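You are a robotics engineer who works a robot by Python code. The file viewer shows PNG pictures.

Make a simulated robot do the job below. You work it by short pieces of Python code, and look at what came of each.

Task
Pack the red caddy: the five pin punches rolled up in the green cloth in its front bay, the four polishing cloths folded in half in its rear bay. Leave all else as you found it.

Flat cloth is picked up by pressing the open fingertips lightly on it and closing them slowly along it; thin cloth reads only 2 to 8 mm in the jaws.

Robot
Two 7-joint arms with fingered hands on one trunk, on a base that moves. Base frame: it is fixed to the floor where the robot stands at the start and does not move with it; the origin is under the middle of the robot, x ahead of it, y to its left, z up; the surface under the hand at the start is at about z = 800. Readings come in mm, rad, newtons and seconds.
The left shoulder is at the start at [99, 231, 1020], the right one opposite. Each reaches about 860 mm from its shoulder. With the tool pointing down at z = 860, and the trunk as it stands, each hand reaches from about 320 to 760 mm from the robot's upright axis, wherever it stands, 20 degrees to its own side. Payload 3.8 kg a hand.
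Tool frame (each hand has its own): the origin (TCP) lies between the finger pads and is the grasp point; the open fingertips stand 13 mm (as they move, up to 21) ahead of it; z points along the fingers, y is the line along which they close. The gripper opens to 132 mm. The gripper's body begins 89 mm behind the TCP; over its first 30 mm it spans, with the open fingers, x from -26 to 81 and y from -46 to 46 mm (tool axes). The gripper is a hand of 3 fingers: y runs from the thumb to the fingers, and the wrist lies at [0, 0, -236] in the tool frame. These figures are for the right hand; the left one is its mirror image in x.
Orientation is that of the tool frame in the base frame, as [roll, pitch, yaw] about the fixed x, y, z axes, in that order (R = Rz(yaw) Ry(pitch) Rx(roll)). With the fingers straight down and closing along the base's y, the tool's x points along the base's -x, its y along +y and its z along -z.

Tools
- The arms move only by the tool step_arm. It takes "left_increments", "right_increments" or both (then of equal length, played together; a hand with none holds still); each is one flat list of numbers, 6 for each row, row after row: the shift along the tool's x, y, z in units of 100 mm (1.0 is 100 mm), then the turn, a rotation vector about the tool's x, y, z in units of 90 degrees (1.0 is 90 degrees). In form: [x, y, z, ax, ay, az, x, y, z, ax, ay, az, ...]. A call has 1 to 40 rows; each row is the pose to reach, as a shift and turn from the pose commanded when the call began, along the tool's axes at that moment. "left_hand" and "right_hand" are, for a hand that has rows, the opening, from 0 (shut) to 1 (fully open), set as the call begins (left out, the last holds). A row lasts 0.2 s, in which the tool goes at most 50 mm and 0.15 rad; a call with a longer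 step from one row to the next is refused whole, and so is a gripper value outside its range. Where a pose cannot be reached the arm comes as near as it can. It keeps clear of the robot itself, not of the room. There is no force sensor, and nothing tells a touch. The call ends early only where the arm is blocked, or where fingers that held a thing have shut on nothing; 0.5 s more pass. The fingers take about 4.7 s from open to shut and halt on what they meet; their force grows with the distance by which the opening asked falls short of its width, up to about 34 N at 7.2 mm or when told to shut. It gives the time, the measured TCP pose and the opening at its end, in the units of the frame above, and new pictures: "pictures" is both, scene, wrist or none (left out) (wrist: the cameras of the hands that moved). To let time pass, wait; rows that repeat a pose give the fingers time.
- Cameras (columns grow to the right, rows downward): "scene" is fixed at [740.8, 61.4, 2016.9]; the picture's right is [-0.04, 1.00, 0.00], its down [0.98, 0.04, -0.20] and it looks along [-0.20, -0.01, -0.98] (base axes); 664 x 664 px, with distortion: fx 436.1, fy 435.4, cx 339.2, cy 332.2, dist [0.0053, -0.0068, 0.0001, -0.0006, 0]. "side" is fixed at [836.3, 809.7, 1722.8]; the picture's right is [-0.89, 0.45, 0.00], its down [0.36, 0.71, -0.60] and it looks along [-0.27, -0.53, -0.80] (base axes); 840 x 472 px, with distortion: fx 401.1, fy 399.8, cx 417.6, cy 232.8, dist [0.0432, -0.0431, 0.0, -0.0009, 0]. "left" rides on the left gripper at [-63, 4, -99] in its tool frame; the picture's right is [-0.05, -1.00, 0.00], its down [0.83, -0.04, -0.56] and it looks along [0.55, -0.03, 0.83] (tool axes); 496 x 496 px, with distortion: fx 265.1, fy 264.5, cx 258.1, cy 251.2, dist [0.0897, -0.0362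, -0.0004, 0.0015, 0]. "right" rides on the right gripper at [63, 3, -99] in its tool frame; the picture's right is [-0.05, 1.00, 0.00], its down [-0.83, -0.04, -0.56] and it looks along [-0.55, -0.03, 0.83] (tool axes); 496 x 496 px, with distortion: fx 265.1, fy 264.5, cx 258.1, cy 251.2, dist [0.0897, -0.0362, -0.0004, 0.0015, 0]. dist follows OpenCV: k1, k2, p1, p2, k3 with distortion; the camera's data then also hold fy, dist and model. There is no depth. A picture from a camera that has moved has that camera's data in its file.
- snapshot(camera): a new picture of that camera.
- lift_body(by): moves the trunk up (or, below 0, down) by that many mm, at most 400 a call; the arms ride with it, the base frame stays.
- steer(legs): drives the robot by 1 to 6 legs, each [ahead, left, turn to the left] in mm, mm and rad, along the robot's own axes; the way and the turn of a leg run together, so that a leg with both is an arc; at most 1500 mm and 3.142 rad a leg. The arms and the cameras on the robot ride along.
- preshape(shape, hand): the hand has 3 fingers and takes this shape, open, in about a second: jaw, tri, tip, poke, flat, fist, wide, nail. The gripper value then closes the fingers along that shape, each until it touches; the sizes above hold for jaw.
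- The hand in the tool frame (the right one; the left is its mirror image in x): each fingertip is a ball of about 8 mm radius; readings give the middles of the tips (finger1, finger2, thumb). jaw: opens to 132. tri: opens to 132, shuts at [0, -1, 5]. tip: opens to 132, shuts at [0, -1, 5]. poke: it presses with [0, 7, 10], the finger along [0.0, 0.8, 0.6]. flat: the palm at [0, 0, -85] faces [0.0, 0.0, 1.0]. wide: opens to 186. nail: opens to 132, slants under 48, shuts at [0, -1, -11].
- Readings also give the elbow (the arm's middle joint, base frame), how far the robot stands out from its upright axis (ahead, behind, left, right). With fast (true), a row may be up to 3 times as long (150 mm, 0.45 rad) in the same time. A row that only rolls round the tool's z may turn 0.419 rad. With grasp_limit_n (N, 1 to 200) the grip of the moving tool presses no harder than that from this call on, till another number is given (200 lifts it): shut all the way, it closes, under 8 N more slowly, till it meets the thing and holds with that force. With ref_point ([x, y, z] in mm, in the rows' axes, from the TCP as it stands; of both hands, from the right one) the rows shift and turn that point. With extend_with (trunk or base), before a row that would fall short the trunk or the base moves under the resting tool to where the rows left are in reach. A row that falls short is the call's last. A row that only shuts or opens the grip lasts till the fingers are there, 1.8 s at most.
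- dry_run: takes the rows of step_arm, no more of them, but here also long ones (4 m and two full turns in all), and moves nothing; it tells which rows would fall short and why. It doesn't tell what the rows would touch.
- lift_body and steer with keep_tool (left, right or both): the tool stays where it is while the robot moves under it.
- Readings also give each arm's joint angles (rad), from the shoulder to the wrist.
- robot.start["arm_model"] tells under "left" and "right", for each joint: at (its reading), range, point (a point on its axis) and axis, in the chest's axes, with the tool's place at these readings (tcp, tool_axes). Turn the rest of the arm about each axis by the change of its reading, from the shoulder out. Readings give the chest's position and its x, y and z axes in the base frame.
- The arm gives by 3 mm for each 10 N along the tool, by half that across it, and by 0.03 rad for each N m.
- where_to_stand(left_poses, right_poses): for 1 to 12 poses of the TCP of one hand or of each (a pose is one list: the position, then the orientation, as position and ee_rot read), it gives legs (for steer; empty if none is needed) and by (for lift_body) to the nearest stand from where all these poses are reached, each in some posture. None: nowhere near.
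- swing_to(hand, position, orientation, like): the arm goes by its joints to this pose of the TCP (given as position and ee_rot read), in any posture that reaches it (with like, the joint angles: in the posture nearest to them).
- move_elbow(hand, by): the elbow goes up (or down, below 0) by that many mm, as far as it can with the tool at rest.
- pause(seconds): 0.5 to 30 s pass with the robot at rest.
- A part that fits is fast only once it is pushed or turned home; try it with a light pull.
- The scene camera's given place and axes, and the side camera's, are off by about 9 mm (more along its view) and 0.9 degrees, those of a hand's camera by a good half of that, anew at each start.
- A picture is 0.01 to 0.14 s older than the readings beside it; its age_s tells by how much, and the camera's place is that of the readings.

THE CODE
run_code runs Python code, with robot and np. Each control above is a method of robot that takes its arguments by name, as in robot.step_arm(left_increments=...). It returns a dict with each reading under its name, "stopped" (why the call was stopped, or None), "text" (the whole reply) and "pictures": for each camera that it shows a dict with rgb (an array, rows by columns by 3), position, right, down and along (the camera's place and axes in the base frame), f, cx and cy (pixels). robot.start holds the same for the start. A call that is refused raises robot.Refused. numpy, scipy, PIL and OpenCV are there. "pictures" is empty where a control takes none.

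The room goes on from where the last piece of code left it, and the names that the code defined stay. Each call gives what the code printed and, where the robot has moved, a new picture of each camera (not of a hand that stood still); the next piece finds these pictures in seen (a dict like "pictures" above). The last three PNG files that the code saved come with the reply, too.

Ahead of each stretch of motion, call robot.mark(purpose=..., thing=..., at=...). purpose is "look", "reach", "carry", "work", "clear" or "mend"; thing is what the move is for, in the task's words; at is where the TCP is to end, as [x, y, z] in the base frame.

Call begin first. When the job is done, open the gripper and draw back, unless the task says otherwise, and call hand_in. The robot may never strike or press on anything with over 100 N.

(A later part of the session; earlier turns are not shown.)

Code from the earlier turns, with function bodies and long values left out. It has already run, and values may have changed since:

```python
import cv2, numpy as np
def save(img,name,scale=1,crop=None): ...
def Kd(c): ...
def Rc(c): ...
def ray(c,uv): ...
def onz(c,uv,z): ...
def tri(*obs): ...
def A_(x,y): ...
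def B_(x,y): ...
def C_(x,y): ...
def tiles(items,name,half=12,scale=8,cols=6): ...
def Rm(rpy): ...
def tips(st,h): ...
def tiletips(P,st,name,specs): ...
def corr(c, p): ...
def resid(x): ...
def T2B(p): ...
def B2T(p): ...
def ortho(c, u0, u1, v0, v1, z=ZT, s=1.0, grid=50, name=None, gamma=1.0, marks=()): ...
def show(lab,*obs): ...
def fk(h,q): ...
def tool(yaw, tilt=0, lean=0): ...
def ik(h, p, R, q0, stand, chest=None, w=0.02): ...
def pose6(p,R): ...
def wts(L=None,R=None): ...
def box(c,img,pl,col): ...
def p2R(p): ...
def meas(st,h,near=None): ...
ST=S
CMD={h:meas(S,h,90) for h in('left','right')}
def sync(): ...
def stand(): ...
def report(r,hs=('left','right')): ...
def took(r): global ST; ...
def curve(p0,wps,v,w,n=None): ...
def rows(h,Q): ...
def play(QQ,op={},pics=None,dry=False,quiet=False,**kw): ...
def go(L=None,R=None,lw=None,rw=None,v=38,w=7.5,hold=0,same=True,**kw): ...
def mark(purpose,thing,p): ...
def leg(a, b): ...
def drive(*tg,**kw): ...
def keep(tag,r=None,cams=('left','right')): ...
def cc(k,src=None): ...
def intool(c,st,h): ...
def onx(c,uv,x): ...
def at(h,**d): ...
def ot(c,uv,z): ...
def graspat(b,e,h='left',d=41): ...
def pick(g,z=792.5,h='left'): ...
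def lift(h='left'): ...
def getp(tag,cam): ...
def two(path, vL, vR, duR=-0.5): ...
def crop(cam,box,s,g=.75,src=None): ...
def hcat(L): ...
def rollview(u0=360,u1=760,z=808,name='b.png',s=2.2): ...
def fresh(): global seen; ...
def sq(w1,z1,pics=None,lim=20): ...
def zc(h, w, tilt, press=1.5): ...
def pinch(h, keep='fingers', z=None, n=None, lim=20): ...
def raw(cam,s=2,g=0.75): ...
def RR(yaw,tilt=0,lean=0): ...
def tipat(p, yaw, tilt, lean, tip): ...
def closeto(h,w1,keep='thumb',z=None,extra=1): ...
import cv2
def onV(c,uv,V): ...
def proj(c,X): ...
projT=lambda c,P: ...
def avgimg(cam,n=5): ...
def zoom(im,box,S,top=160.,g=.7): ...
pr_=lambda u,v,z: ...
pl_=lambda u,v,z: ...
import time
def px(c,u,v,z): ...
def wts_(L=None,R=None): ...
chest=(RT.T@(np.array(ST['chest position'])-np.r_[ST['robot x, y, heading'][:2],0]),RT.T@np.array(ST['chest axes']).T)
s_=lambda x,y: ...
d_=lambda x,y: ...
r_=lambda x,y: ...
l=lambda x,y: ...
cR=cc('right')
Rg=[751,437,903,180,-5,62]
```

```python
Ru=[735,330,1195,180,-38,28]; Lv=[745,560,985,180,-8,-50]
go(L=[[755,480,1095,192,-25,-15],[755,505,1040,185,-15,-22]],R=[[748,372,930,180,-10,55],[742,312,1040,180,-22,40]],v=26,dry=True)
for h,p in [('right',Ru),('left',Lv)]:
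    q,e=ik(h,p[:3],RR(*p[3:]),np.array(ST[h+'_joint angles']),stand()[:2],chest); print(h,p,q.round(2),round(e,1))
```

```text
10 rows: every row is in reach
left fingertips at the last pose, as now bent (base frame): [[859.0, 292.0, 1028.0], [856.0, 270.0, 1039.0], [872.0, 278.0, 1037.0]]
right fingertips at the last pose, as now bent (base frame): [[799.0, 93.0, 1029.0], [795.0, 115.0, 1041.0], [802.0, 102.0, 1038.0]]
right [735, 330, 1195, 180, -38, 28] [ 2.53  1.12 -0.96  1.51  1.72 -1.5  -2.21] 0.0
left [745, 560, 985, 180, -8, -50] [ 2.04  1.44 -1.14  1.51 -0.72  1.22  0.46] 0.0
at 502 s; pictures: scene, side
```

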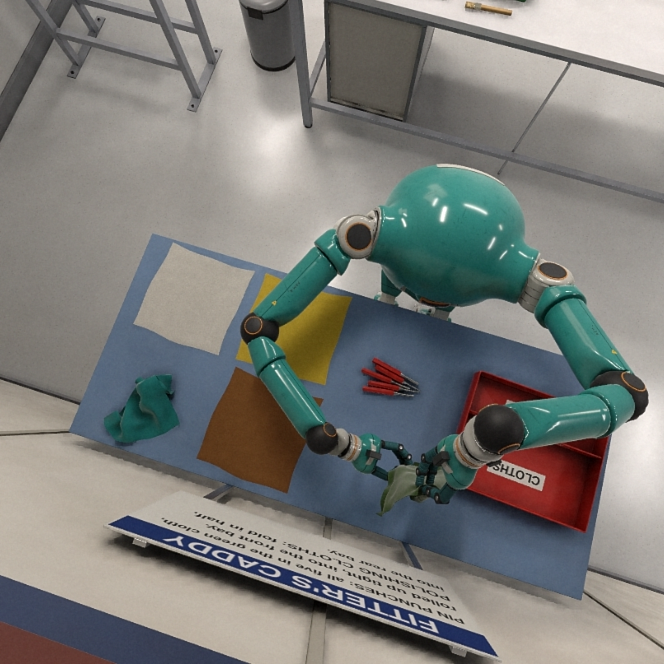

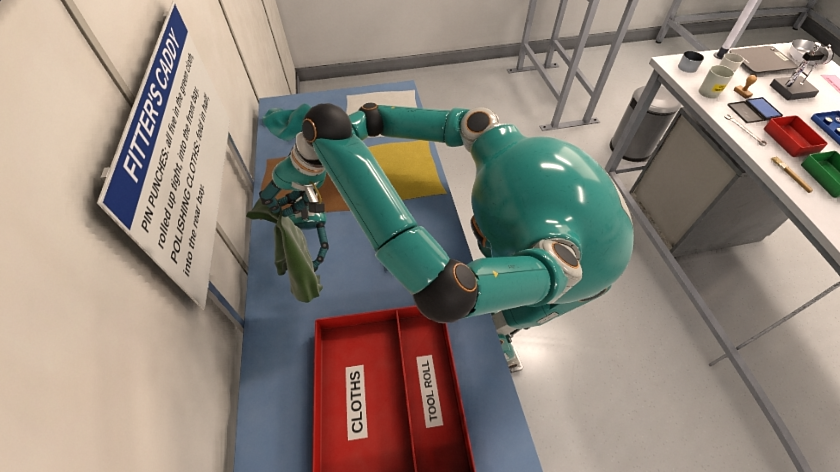

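```python
mark('mend','green cloth',(742,312,1040))
go(L=[[755,480,1095,192,-25,-15],[755,505,1040,185,-15,-22]],R=[[748,372,930,180,-10,55],[742,312,1040,180,-22,40]],v=26,grasp_limit_n=25)
fresh()
save(hcat([crop('left',(0,0,496,496),1.6),crop('right',(0,0,496,496),1.6,g=.6)]),'a.png')
save(hcat([crop('scene',(320,410,460,530),6,g=.6),crop('side',(230,140,390,320),4.4,g=.6)]),'c.png')
```

```text
t 504.3 stopped None
  left [ 754.9  504.8 1041.1  185.1  -14.9  -22.1] off [-0.1 -0.2  1.1  0.1  0.1 -0.1] w 0.0 tips [[-12.6, 8.1, 7.0], [11.3, 4.6, 6.5], [0.1, -9.1, 5.8]]
  right [ 741.7  312.  1040.   180.2  -21.7   39.9] off [-0.3 -0.   0.   0.2  0.3 -0.1] w 0.0 tips [[11.5, 1.4, 4.3], [-12.2, 5.3, 6.4], [0.0, 0.0, 1.6]]
at 505 s; pictures: scene, right, left, side, a.png, c.png
```

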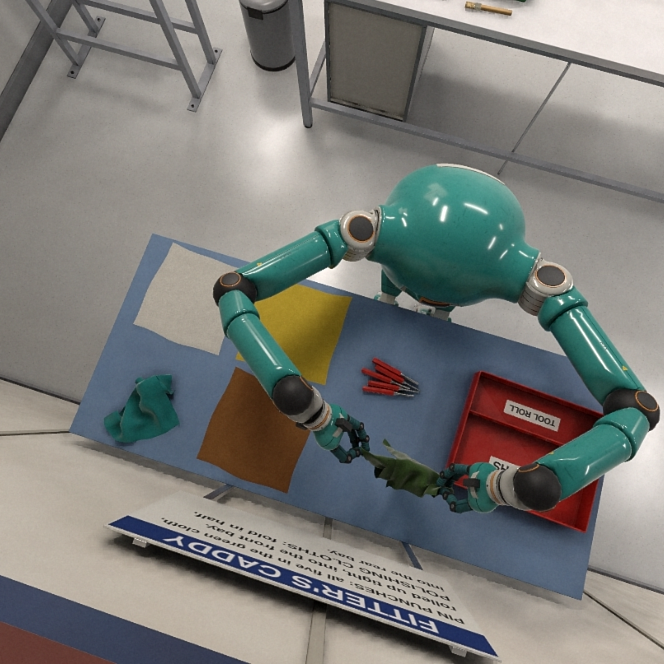

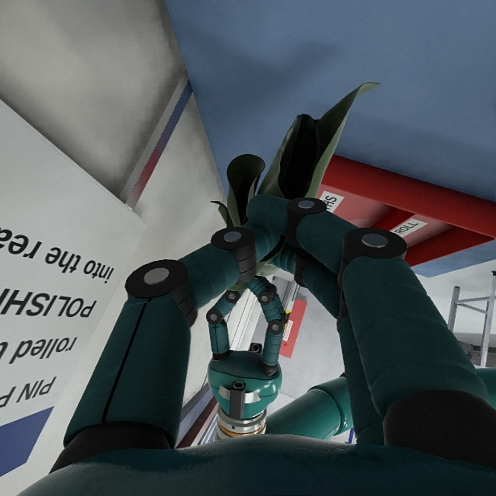

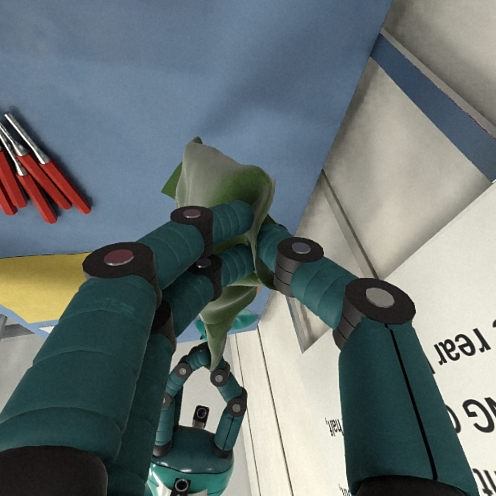

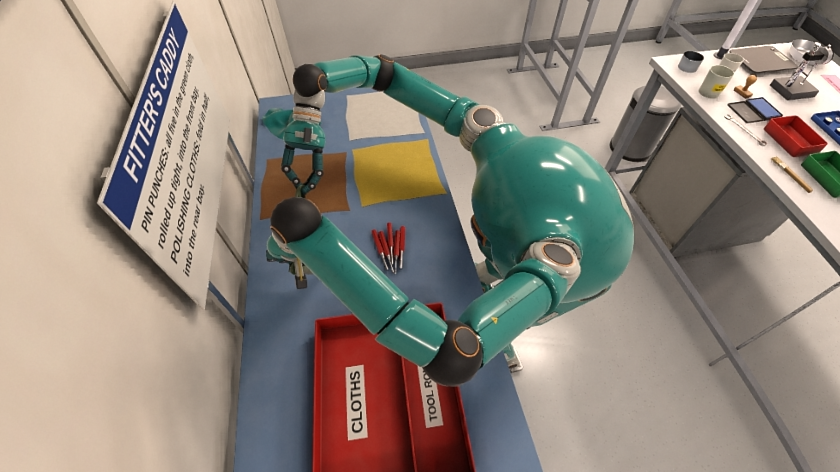

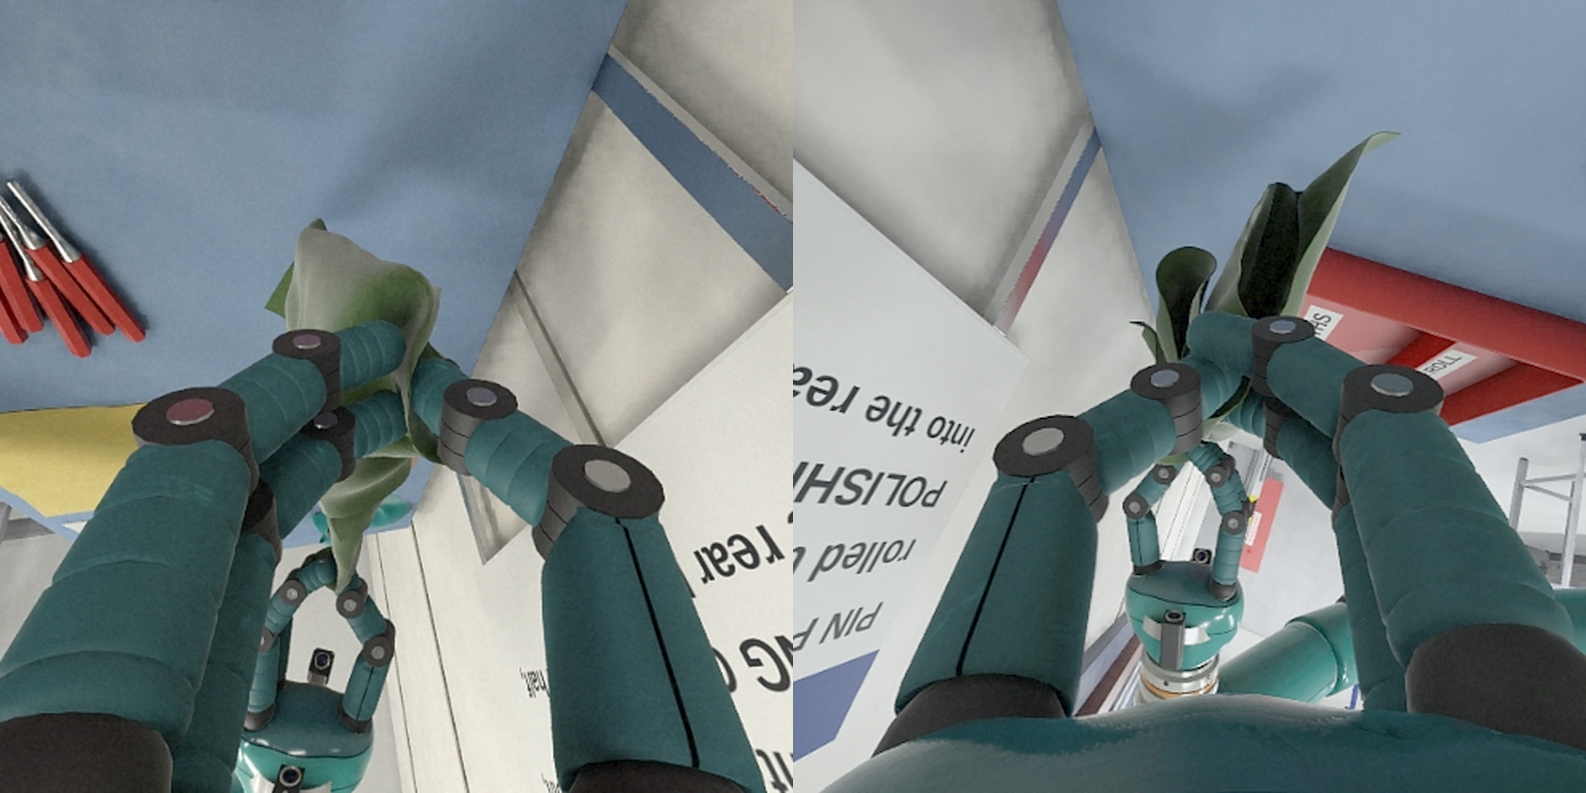

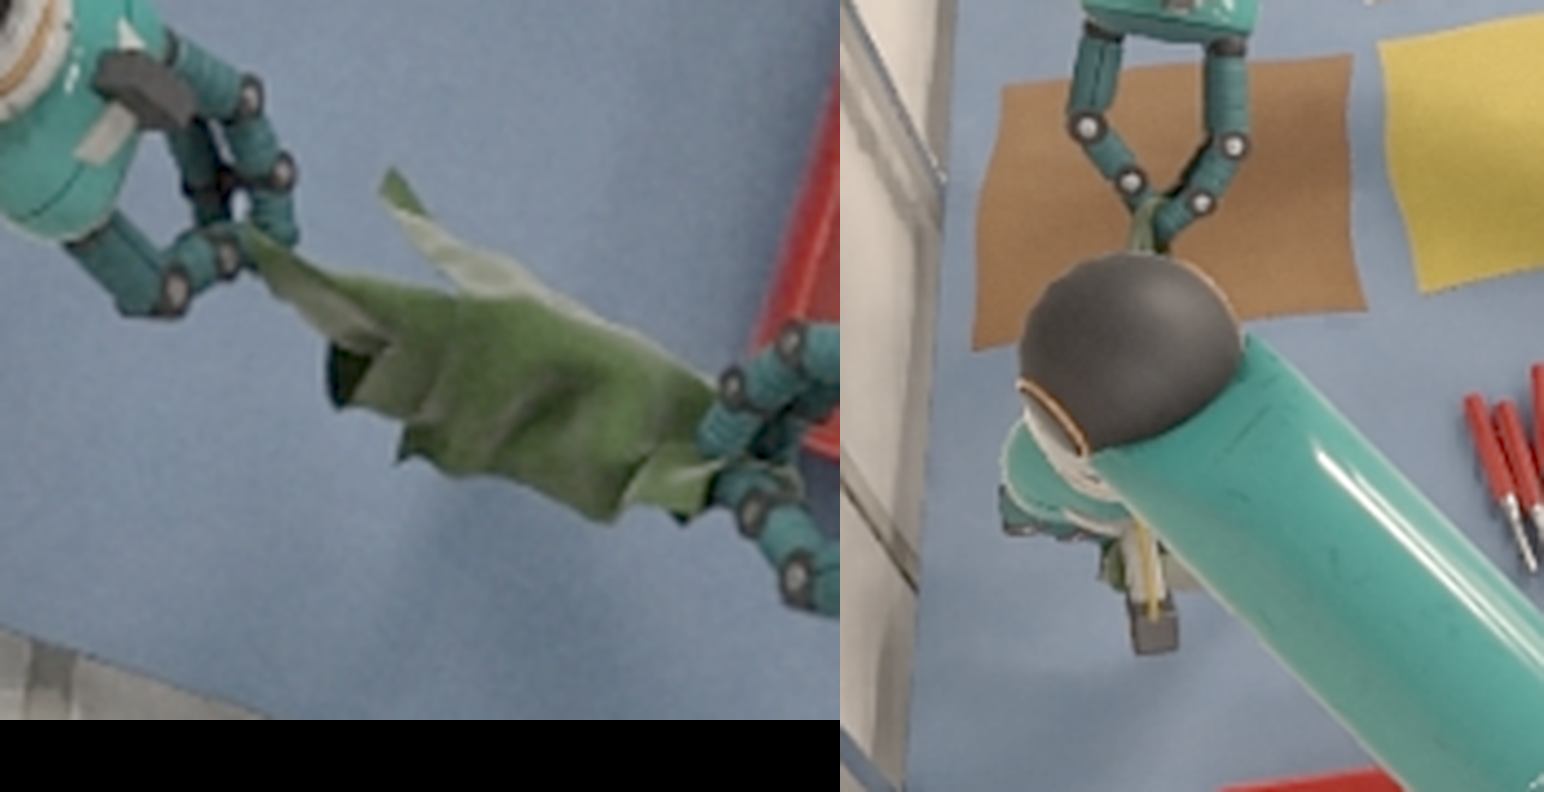

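```python
Ru=[735,335,1205,180,-38,28]; Lv=[745,560,985,180,-8,-50]
mark('mend','green cloth',Ru)
go(L=[at('left',dz=6,dv=2),[752,535,1035,182,-12,-35],Lv],R=[at('right',dz=22,dv=6),[738,330,1130,180,-31,33],Ru],lw=60,v=18)
time.sleep(1.5)
fresh()
save(hcat([crop('left',(0,0,496,496),1.6),crop('right',(0,0,496,496),1.6,g=.6)]),'a.png')
save(hcat([crop('scene',(320,410,460,530),6,g=.6),crop('side',(230,140,390,320),4.4,g=.6)]),'c.png')
```

```text
t 507.8 stopped None
  left [745.3 560.1 985.4 180.1  -8.  -49.9] off [ 0.3  0.1  0.4  0.1 -0.   0.1] w 60.5 tips [[-12.3, 38.5, 4.7], [12.0, 38.3, 4.6], [0.2, -38.6, 4.7]]
  right [ 734.4  335.1 1205.6  180.   -38.1   28. ] off [-0.6  0.1  0.6 -0.  -0.1  0. ] w 0.0 tips [[11.5, 1.4, 4.3], [-11.9, 7.4, 5.6], [0.0, 0.0, 1.6]]
at 510 s; pictures: scene, right, left, side, a.png, c.png
```

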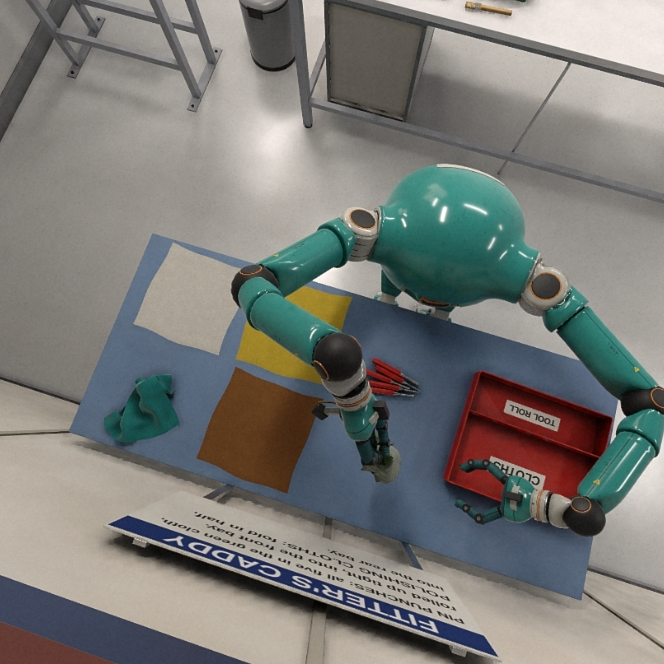

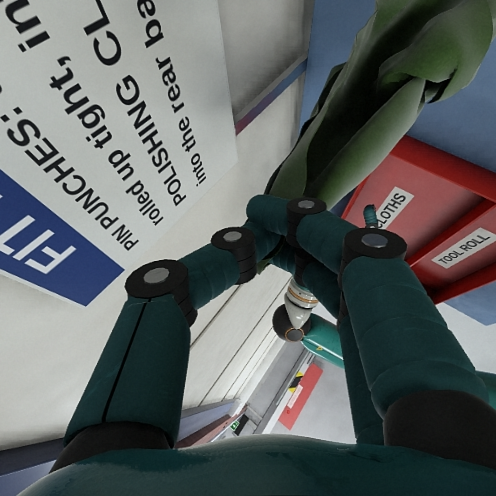

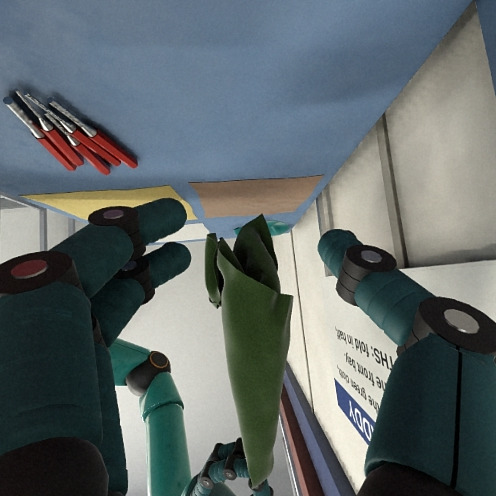

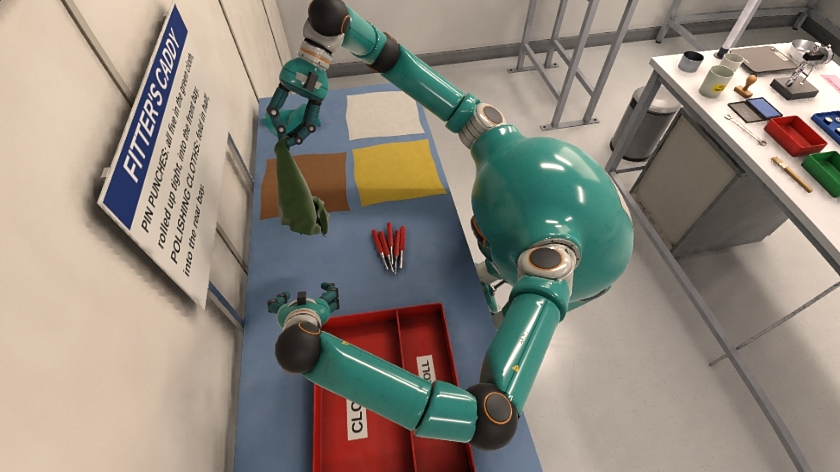

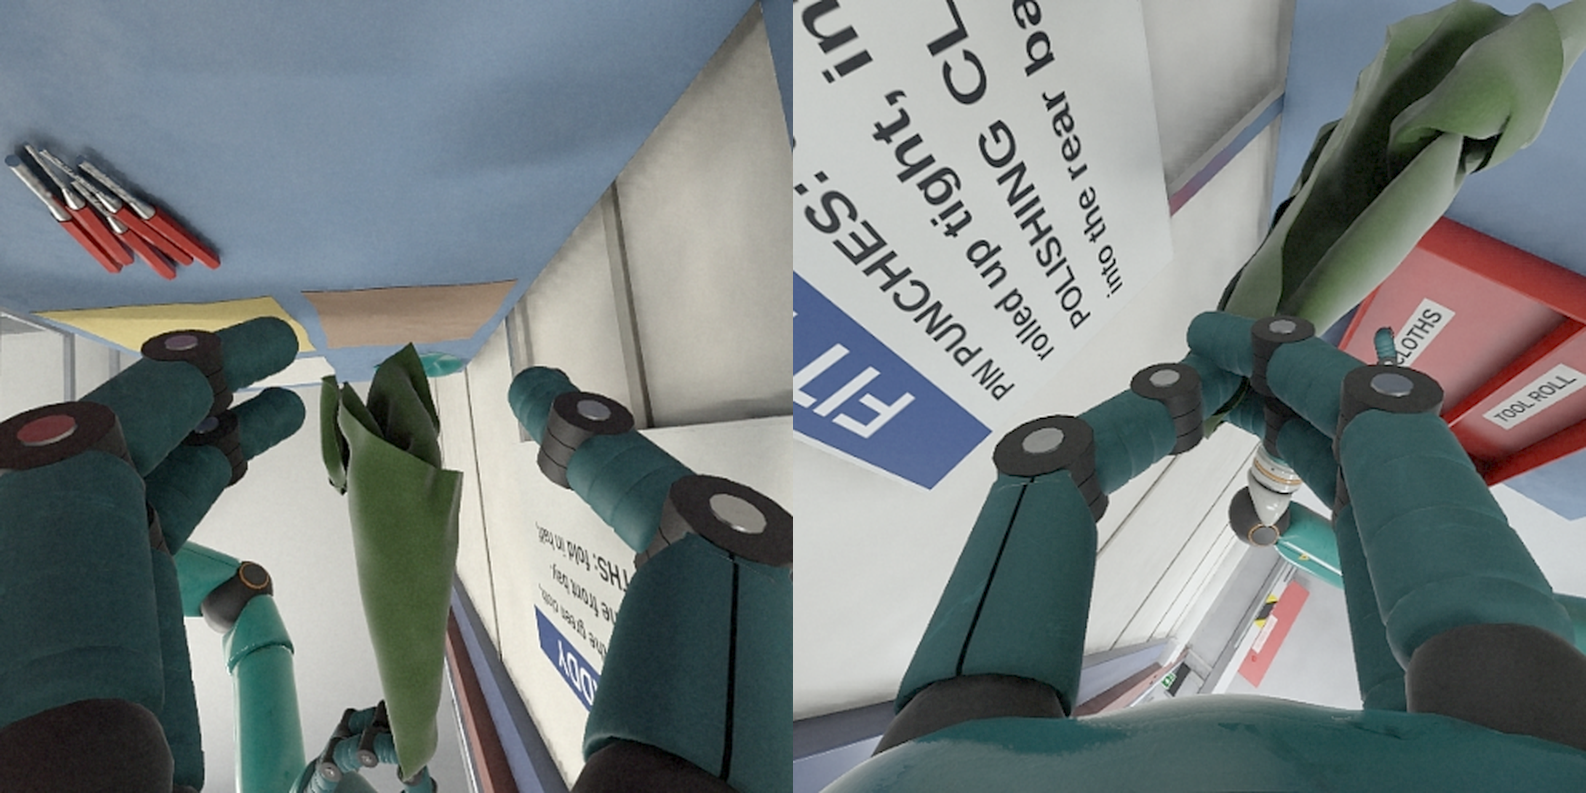

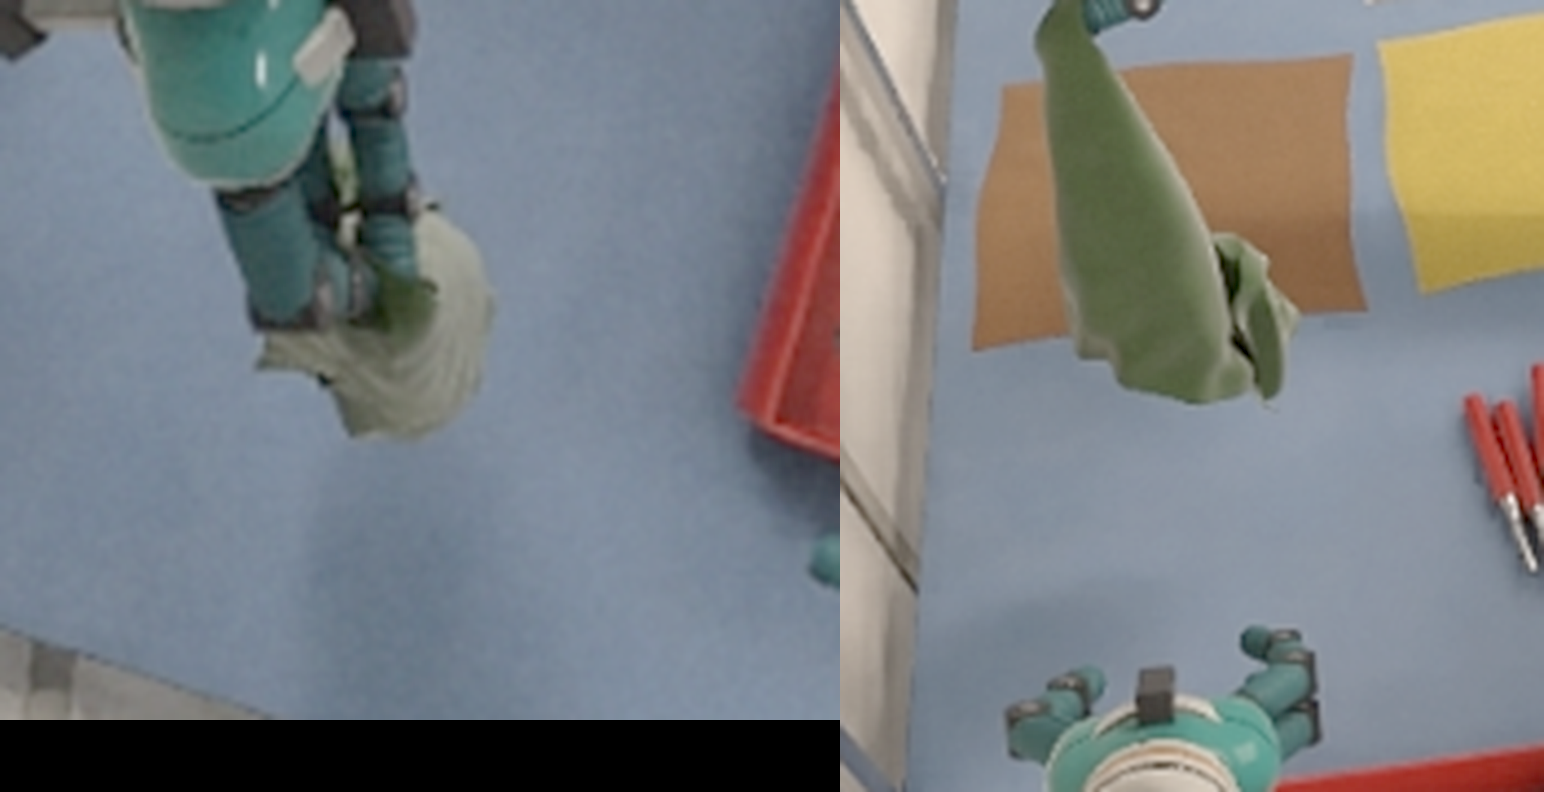

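```python
fresh()
imL=avgimg('left',6); imR=avgimg('right',6); imS=avgimg('scene',6); imD=avgimg('side',8)
save(hcat([zoom(imL,(190,200,310,340),6.5,top=100.,g=.7),zoom(imD,(270,170,340,245),12,top=150.,g=.8)]),'a.png')
save(zoom(imR,(260,0,496,210),5,top=130.,g=.7),'b.png')
```

```text
at 514 s; pictures: a.png, b.png
```

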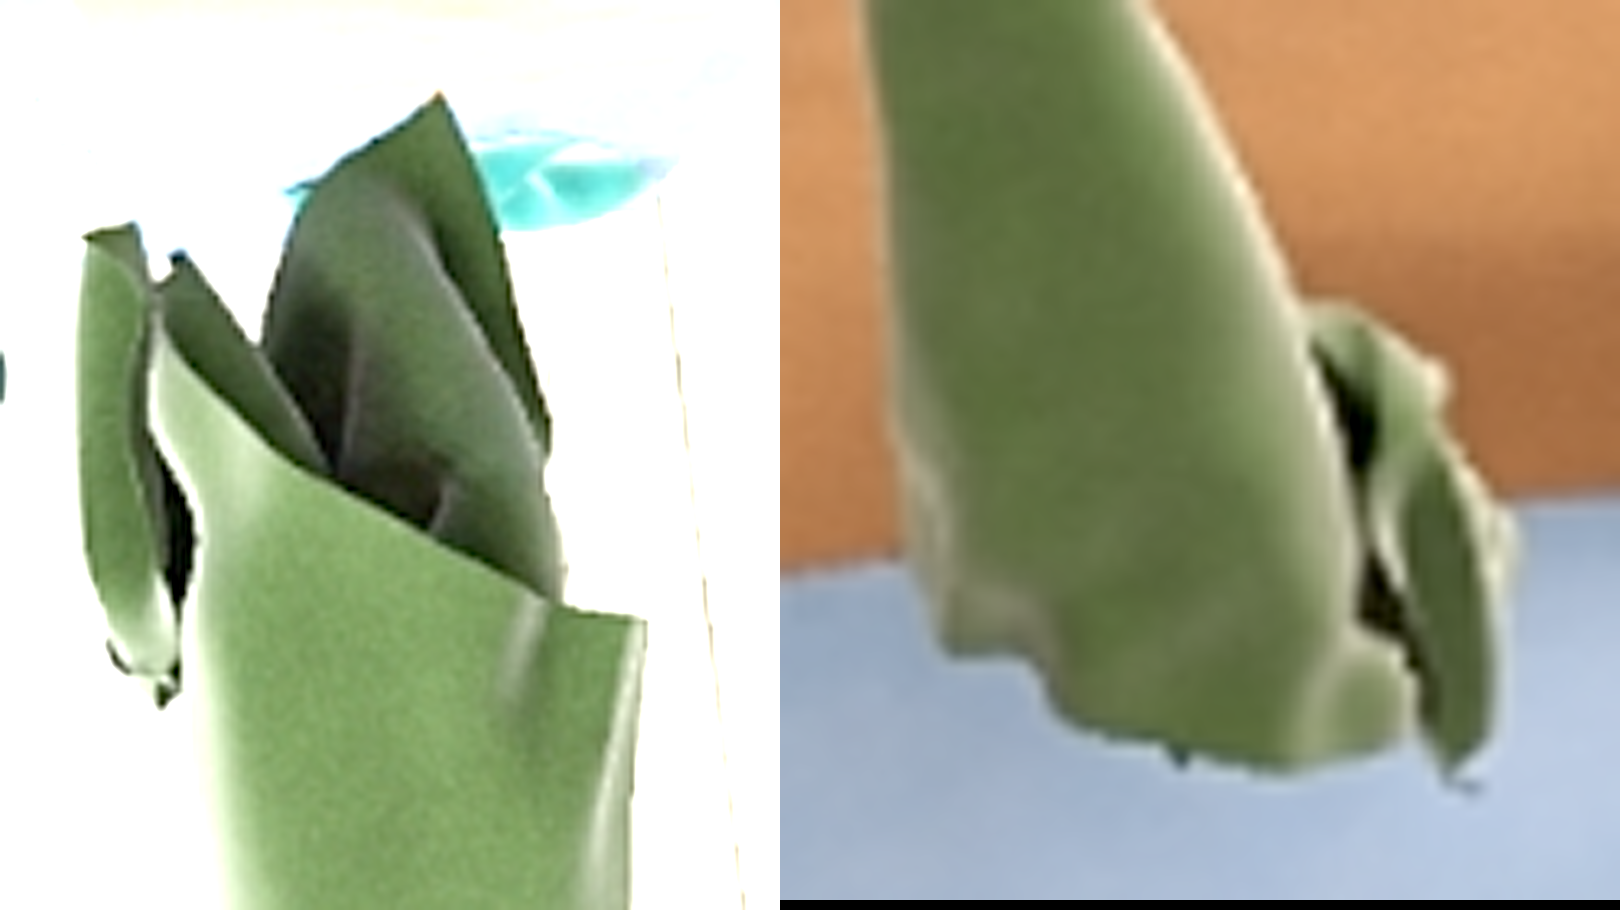

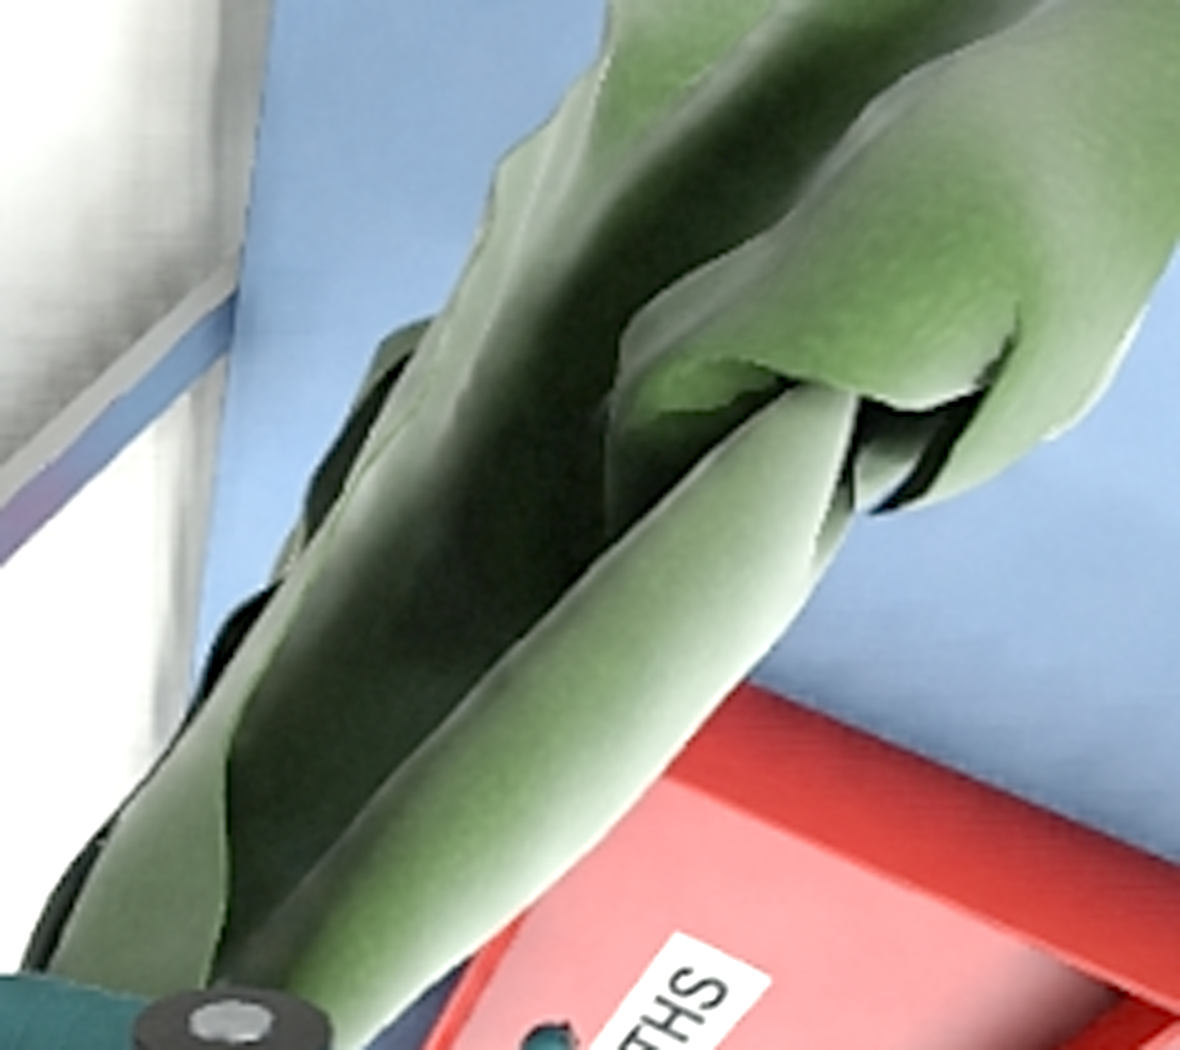

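```python
fresh()
cS,cD,cL,cR=cc('scene'),cc('side'),cc('left'),cc('right')
l=lambda x,y:(190+x/6.5-.42,200+y/6.5-.42); d_=lambda x,y:(270+(x-780)/12-.46,170+y/12-.46); r_=lambda x,y:(260+x/5-.4,y/5-.4)
P0=CMD['right'][:3]
for nm,obs in [('C1',[(cL,l(440,93)),(cD,d_(1185,765))]),('C2',[(cL,l(85,237)),(cD,d_(1478,788))]),('C2b',[(cL,l(133,226)),(cD,d_(1448,778))]),
  ('top',[(cL,l(160,705)),(cD,d_(1330,305))]),('top2',[(cL,l(110,645)),(cD,d_(1445,380))]),('lobe f',[(cL,l(178,255)),(cD,d_(1415,720))]),('lobe r',[(cL,l(645,622)),(cD,d_(945,650))]),
  ('knot',[(cR,r_(850,400)),(cD,d_(1325,320))]),('knotL',[(cR,r_(875,512)),(cL,l(160,705))])]:
    X,res=tri(*obs); X=B2T(X); print(nm,X.round(0),res,'dist',np.linalg.norm(X-P0).round(0))
save(hcat([crop('left',(170,190,330,496),3.2,g=.55),crop('right',(230,0,496,300),3.2,g=.55)]),'a.png')
```

```text
C1 [763. 352. 918.] [2.4 2.4] dist 288.0
C2 [700. 394. 948.] [2.2 2.2] dist 266.0
C2b [706. 388. 946.] [1.6 1.6] dist 266.0
top [ 703.  338. 1031.] [7.5 7.5] dist 177.0
top2 [ 691.  346. 1017.] [1.8 1.8] dist 194.0
lobe f [712. 374. 949.] [1.4 1.4] dist 260.0
lobe r [ 784.  397. 1019.] [2. 2.] dist 202.0
knot [ 715.  344. 1037.] [4. 4.] dist 169.0
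knotL [ 705.  363. 1027.] [5.1 5.1] dist 183.0
at 514 s; pictures: a.png
```

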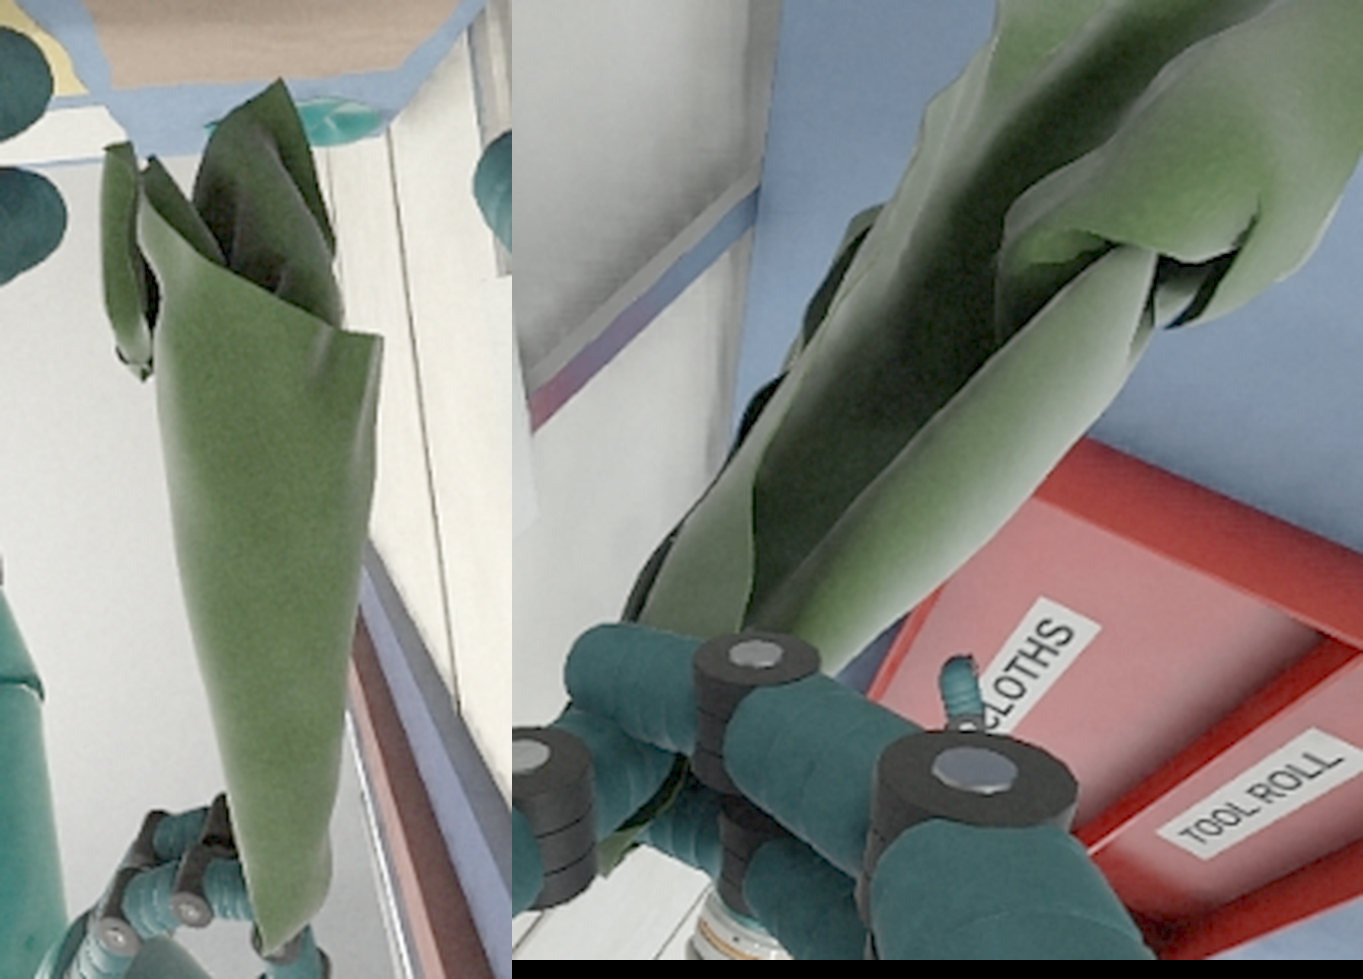

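```python
fresh()
cS,cD,cL,cR=cc('scene'),cc('side'),cc('left'),cc('right')
imS=avgimg('scene',8); imR=avgimg('right',4); imL=avgimg('left',4); imD=avgimg('side',4)
pts={'C1':(763,352,918),'C2':(700,394,948),'lr':(784,397,1019),'lf':(712,374,949),'t2':(691,346,1017),'kn':(715,344,1037)}
def ann(im,c,box,S,top=130.):
    z=zoom(im,box,S,top=top,g=.7).copy()
    for k,p in pts.items():
        q=(px(c,*p)-np.array(box[:2])+.5)*S; cv2.circle(z,(int(q[0]),int(q[1])),5,(255,0,255),1); cv2.putText(z,k,(int(q[0])+6,int(q[1])),0,.6,(255,0,0),2)
    return z
save(hcat([ann(imS,cS,(350,425,415,495),12),ann(imR,cR,(250,0,496,250),3.4)]),'a.png')
for nm,uv in [('e1',r_(500,165)),('e2',r_(605,60)),('d1',r_(400,330)),('d2',r_(240,600))]:
    for sv in [(320+350/6,410+435/6),(320+258/6,410+368/6),(320+325/6,410+382/6)]:
        X,res=tri((cR,uv),(cS,sv)); X=B2T(X); print(nm,np.round(sv),X.round(0),res,np.linalg.norm(X-P0).round(0))
```

```text
e1 [378. 482.] [810. 382. 931.] [4.6 4.6] 288.0
e1 [363. 471.] [ 783.  337. 1018.] [2.4 2.4] 193.0
e1 [374. 474.] [791. 361. 979.] [6.3 6.3] 234.0
e2 [378. 482.] [817. 390. 862.] [4.8 4.8] 357.0
e2 [363. 471.] [787. 341. 973.] [2.6 2.6] 238.0
e2 [374. 474.] [796. 366. 924.] [6.5 6.5] 289.0
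d1 [378. 482.] [800. 377. 995.] [0.5 0.5] 224.0
d1 [363. 471.] [ 777.  335. 1064.] [5.1 5.1] 148.0
d1 [374. 474.] [ 784.  358. 1031.] [2.7 2.7] 182.0
d2 [378. 482.] [ 787.  369. 1079.] [4.9 4.9] 141.0
d2 [363. 471.] [ 768.  332. 1123.] [8.8 8.8] 88.0
d2 [374. 474.] [ 773.  353. 1101.] [2.2 2.2] 112.0
at 514 s; pictures: a.png
```

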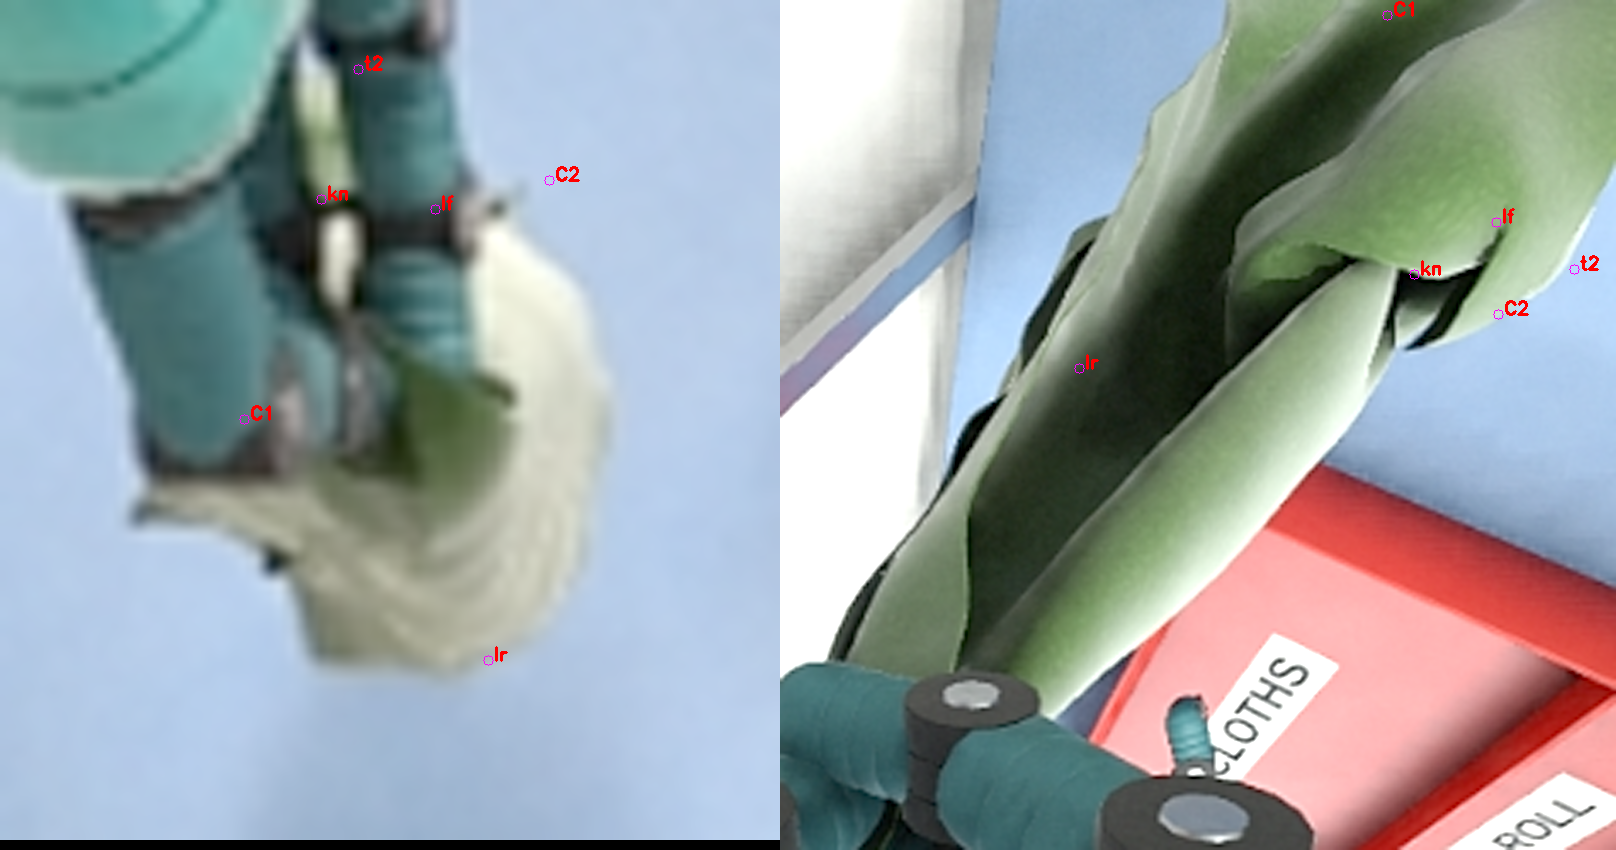

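```python
X,res=tri((cL,l(645,622)),(cS,(378,482))); print(B2T(X),res)
Lg=[761,347,938,180,-5,-78]
go(L=[[755,470,950,180,-6,-72],[760,400,945,180,-5,-78],Lg],v=26,dry=True)
```

```text
[ 791.05487627  372.08144636 1021.2       ] [5.4 5.4]
11 rows: every row is in reach
left fingertips at the last pose, as now bent (base frame): [[790.0, 136.0, 923.0], [786.0, 132.0, 946.0], [862.0, 114.0, 941.0]]
at 514 s; pictures: scene, side
```

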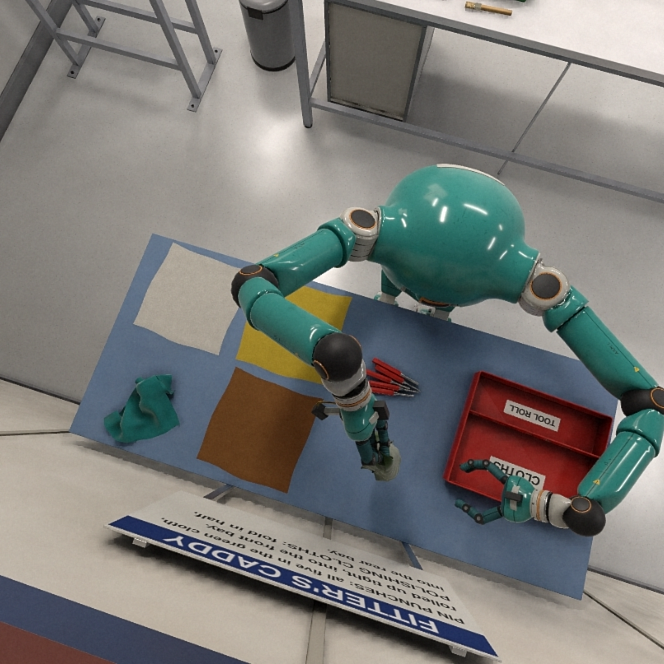

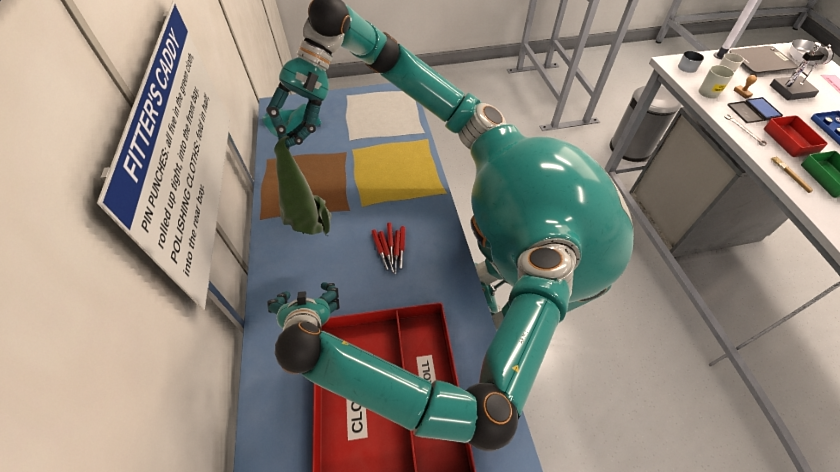

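```python
mark('mend','green cloth',Lg)
go(L=[[752,485,955,180,-6,-70],[758,425,942,180,-5,-78]],lw=50,v=26)
fresh(); cL=cc('left')
imL=avgimg('left',4)
save(ann(imL,cL,(120,120,380,440),3.6,top=110.),'a.png')
```

```text
t 515.7 stopped None
  left [758.2 424.7 943.1 180.1  -5.1 -78.2] off [ 0.2 -0.3  1.1  0.1 -0.1 -0.2] w 49.6 tips [[-12.0, 32.6, 4.7], [11.6, 32.9, 4.3], [0.8, -33.8, 3.7]]
at 516 s; pictures: scene, left, side, a.png
```

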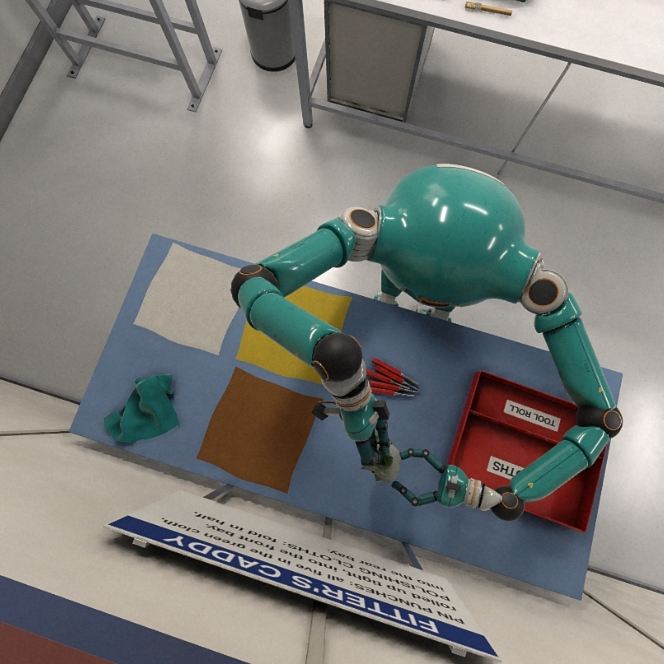

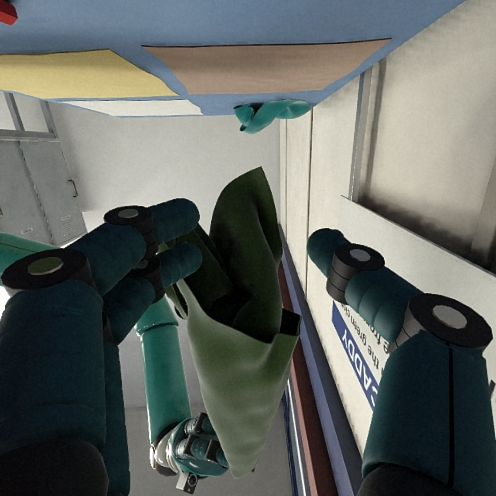

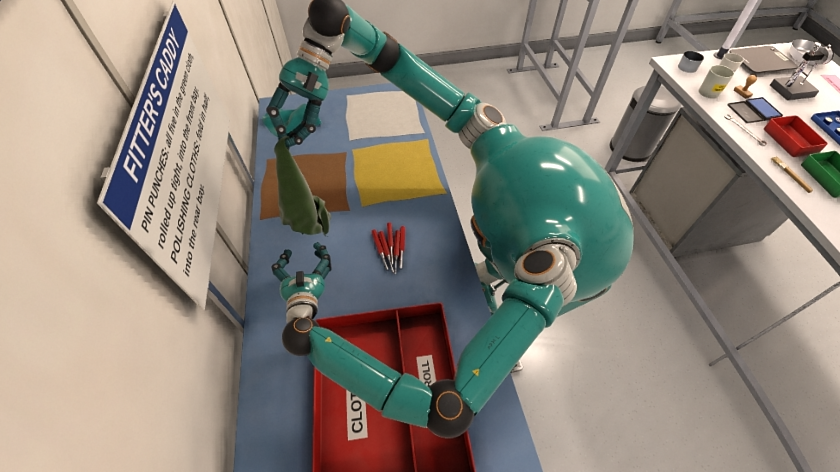

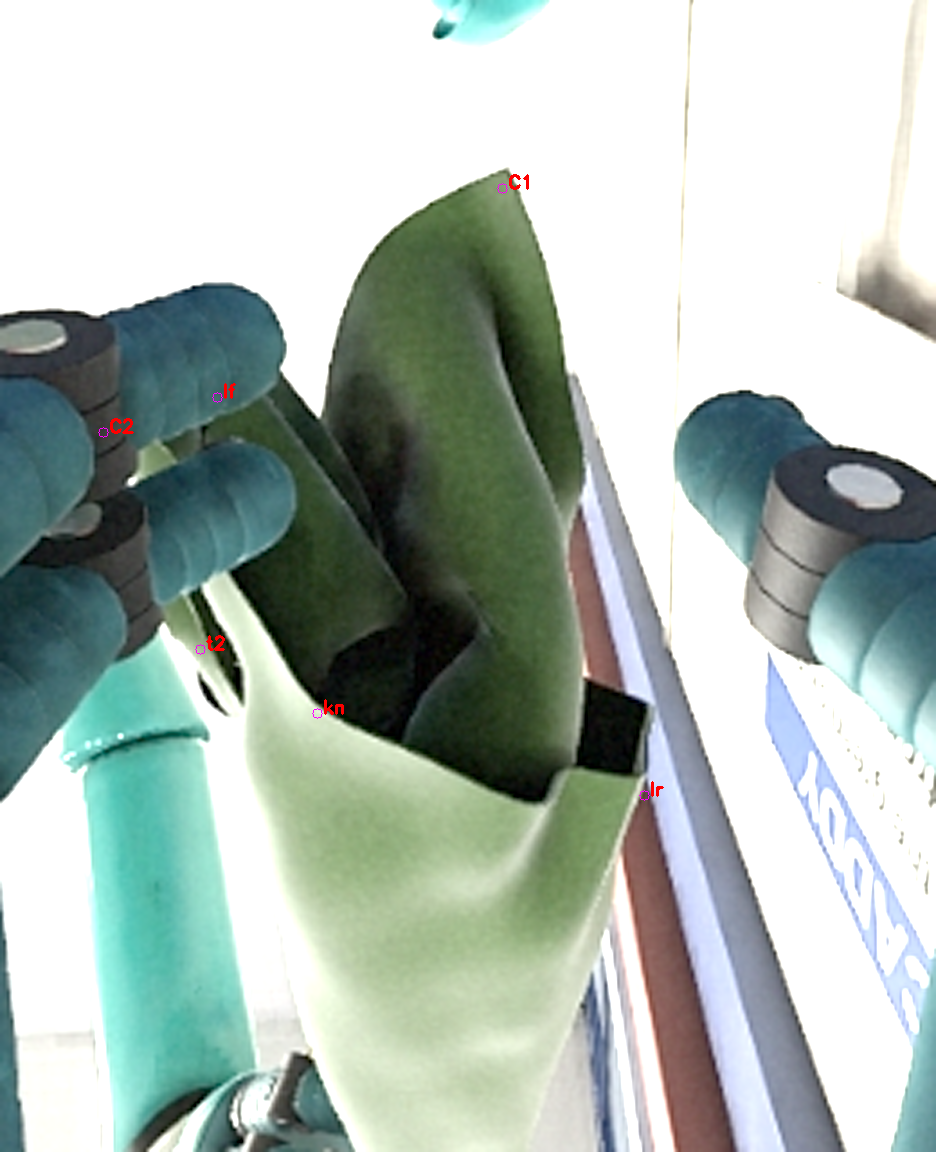

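```python
Lg=[759,349,934,180,-5,-82]
go(L=[[759,385,934,180,-5,-81],Lg],lw=40,v=16)
fresh(); im1=crop('left',(100,100,400,400),2.6,g=.55)
play({'left':pinch('left',None)},{'left':0},grasp_limit_n=15)
fresh()
save(hcat([im1,crop('left',(100,100,400,400),2.6,g=.55)]),'a.png')
save(crop('side',(250,140,370,290),5,g=.6),'c.png')
```

```text
t 517.7 stopped None
  left [758.5 348.8 935.2 178.5  -3.6 -82. ] off [-0.5 -0.2  1.2 -1.5  1.4 -0. ] w 40.6 tips [[-11.7, 27.4, 4.2], [12.3, 28.0, 5.2], [0.2, -30.6, 4.2]]
t 522.4 stopped None
  left [758.6 349.  935.1 178.5  -3.6 -82. ] off [-0.4 -0.   1.1 -1.5  1.4 -0. ] w 0.0 tips [[-11.0, 3.1, 5.4], [11.7, 3.4, 4.9], [-0.7, -0.4, 3.8]]
at 523 s; pictures: scene, left, side, a.png, c.png
```

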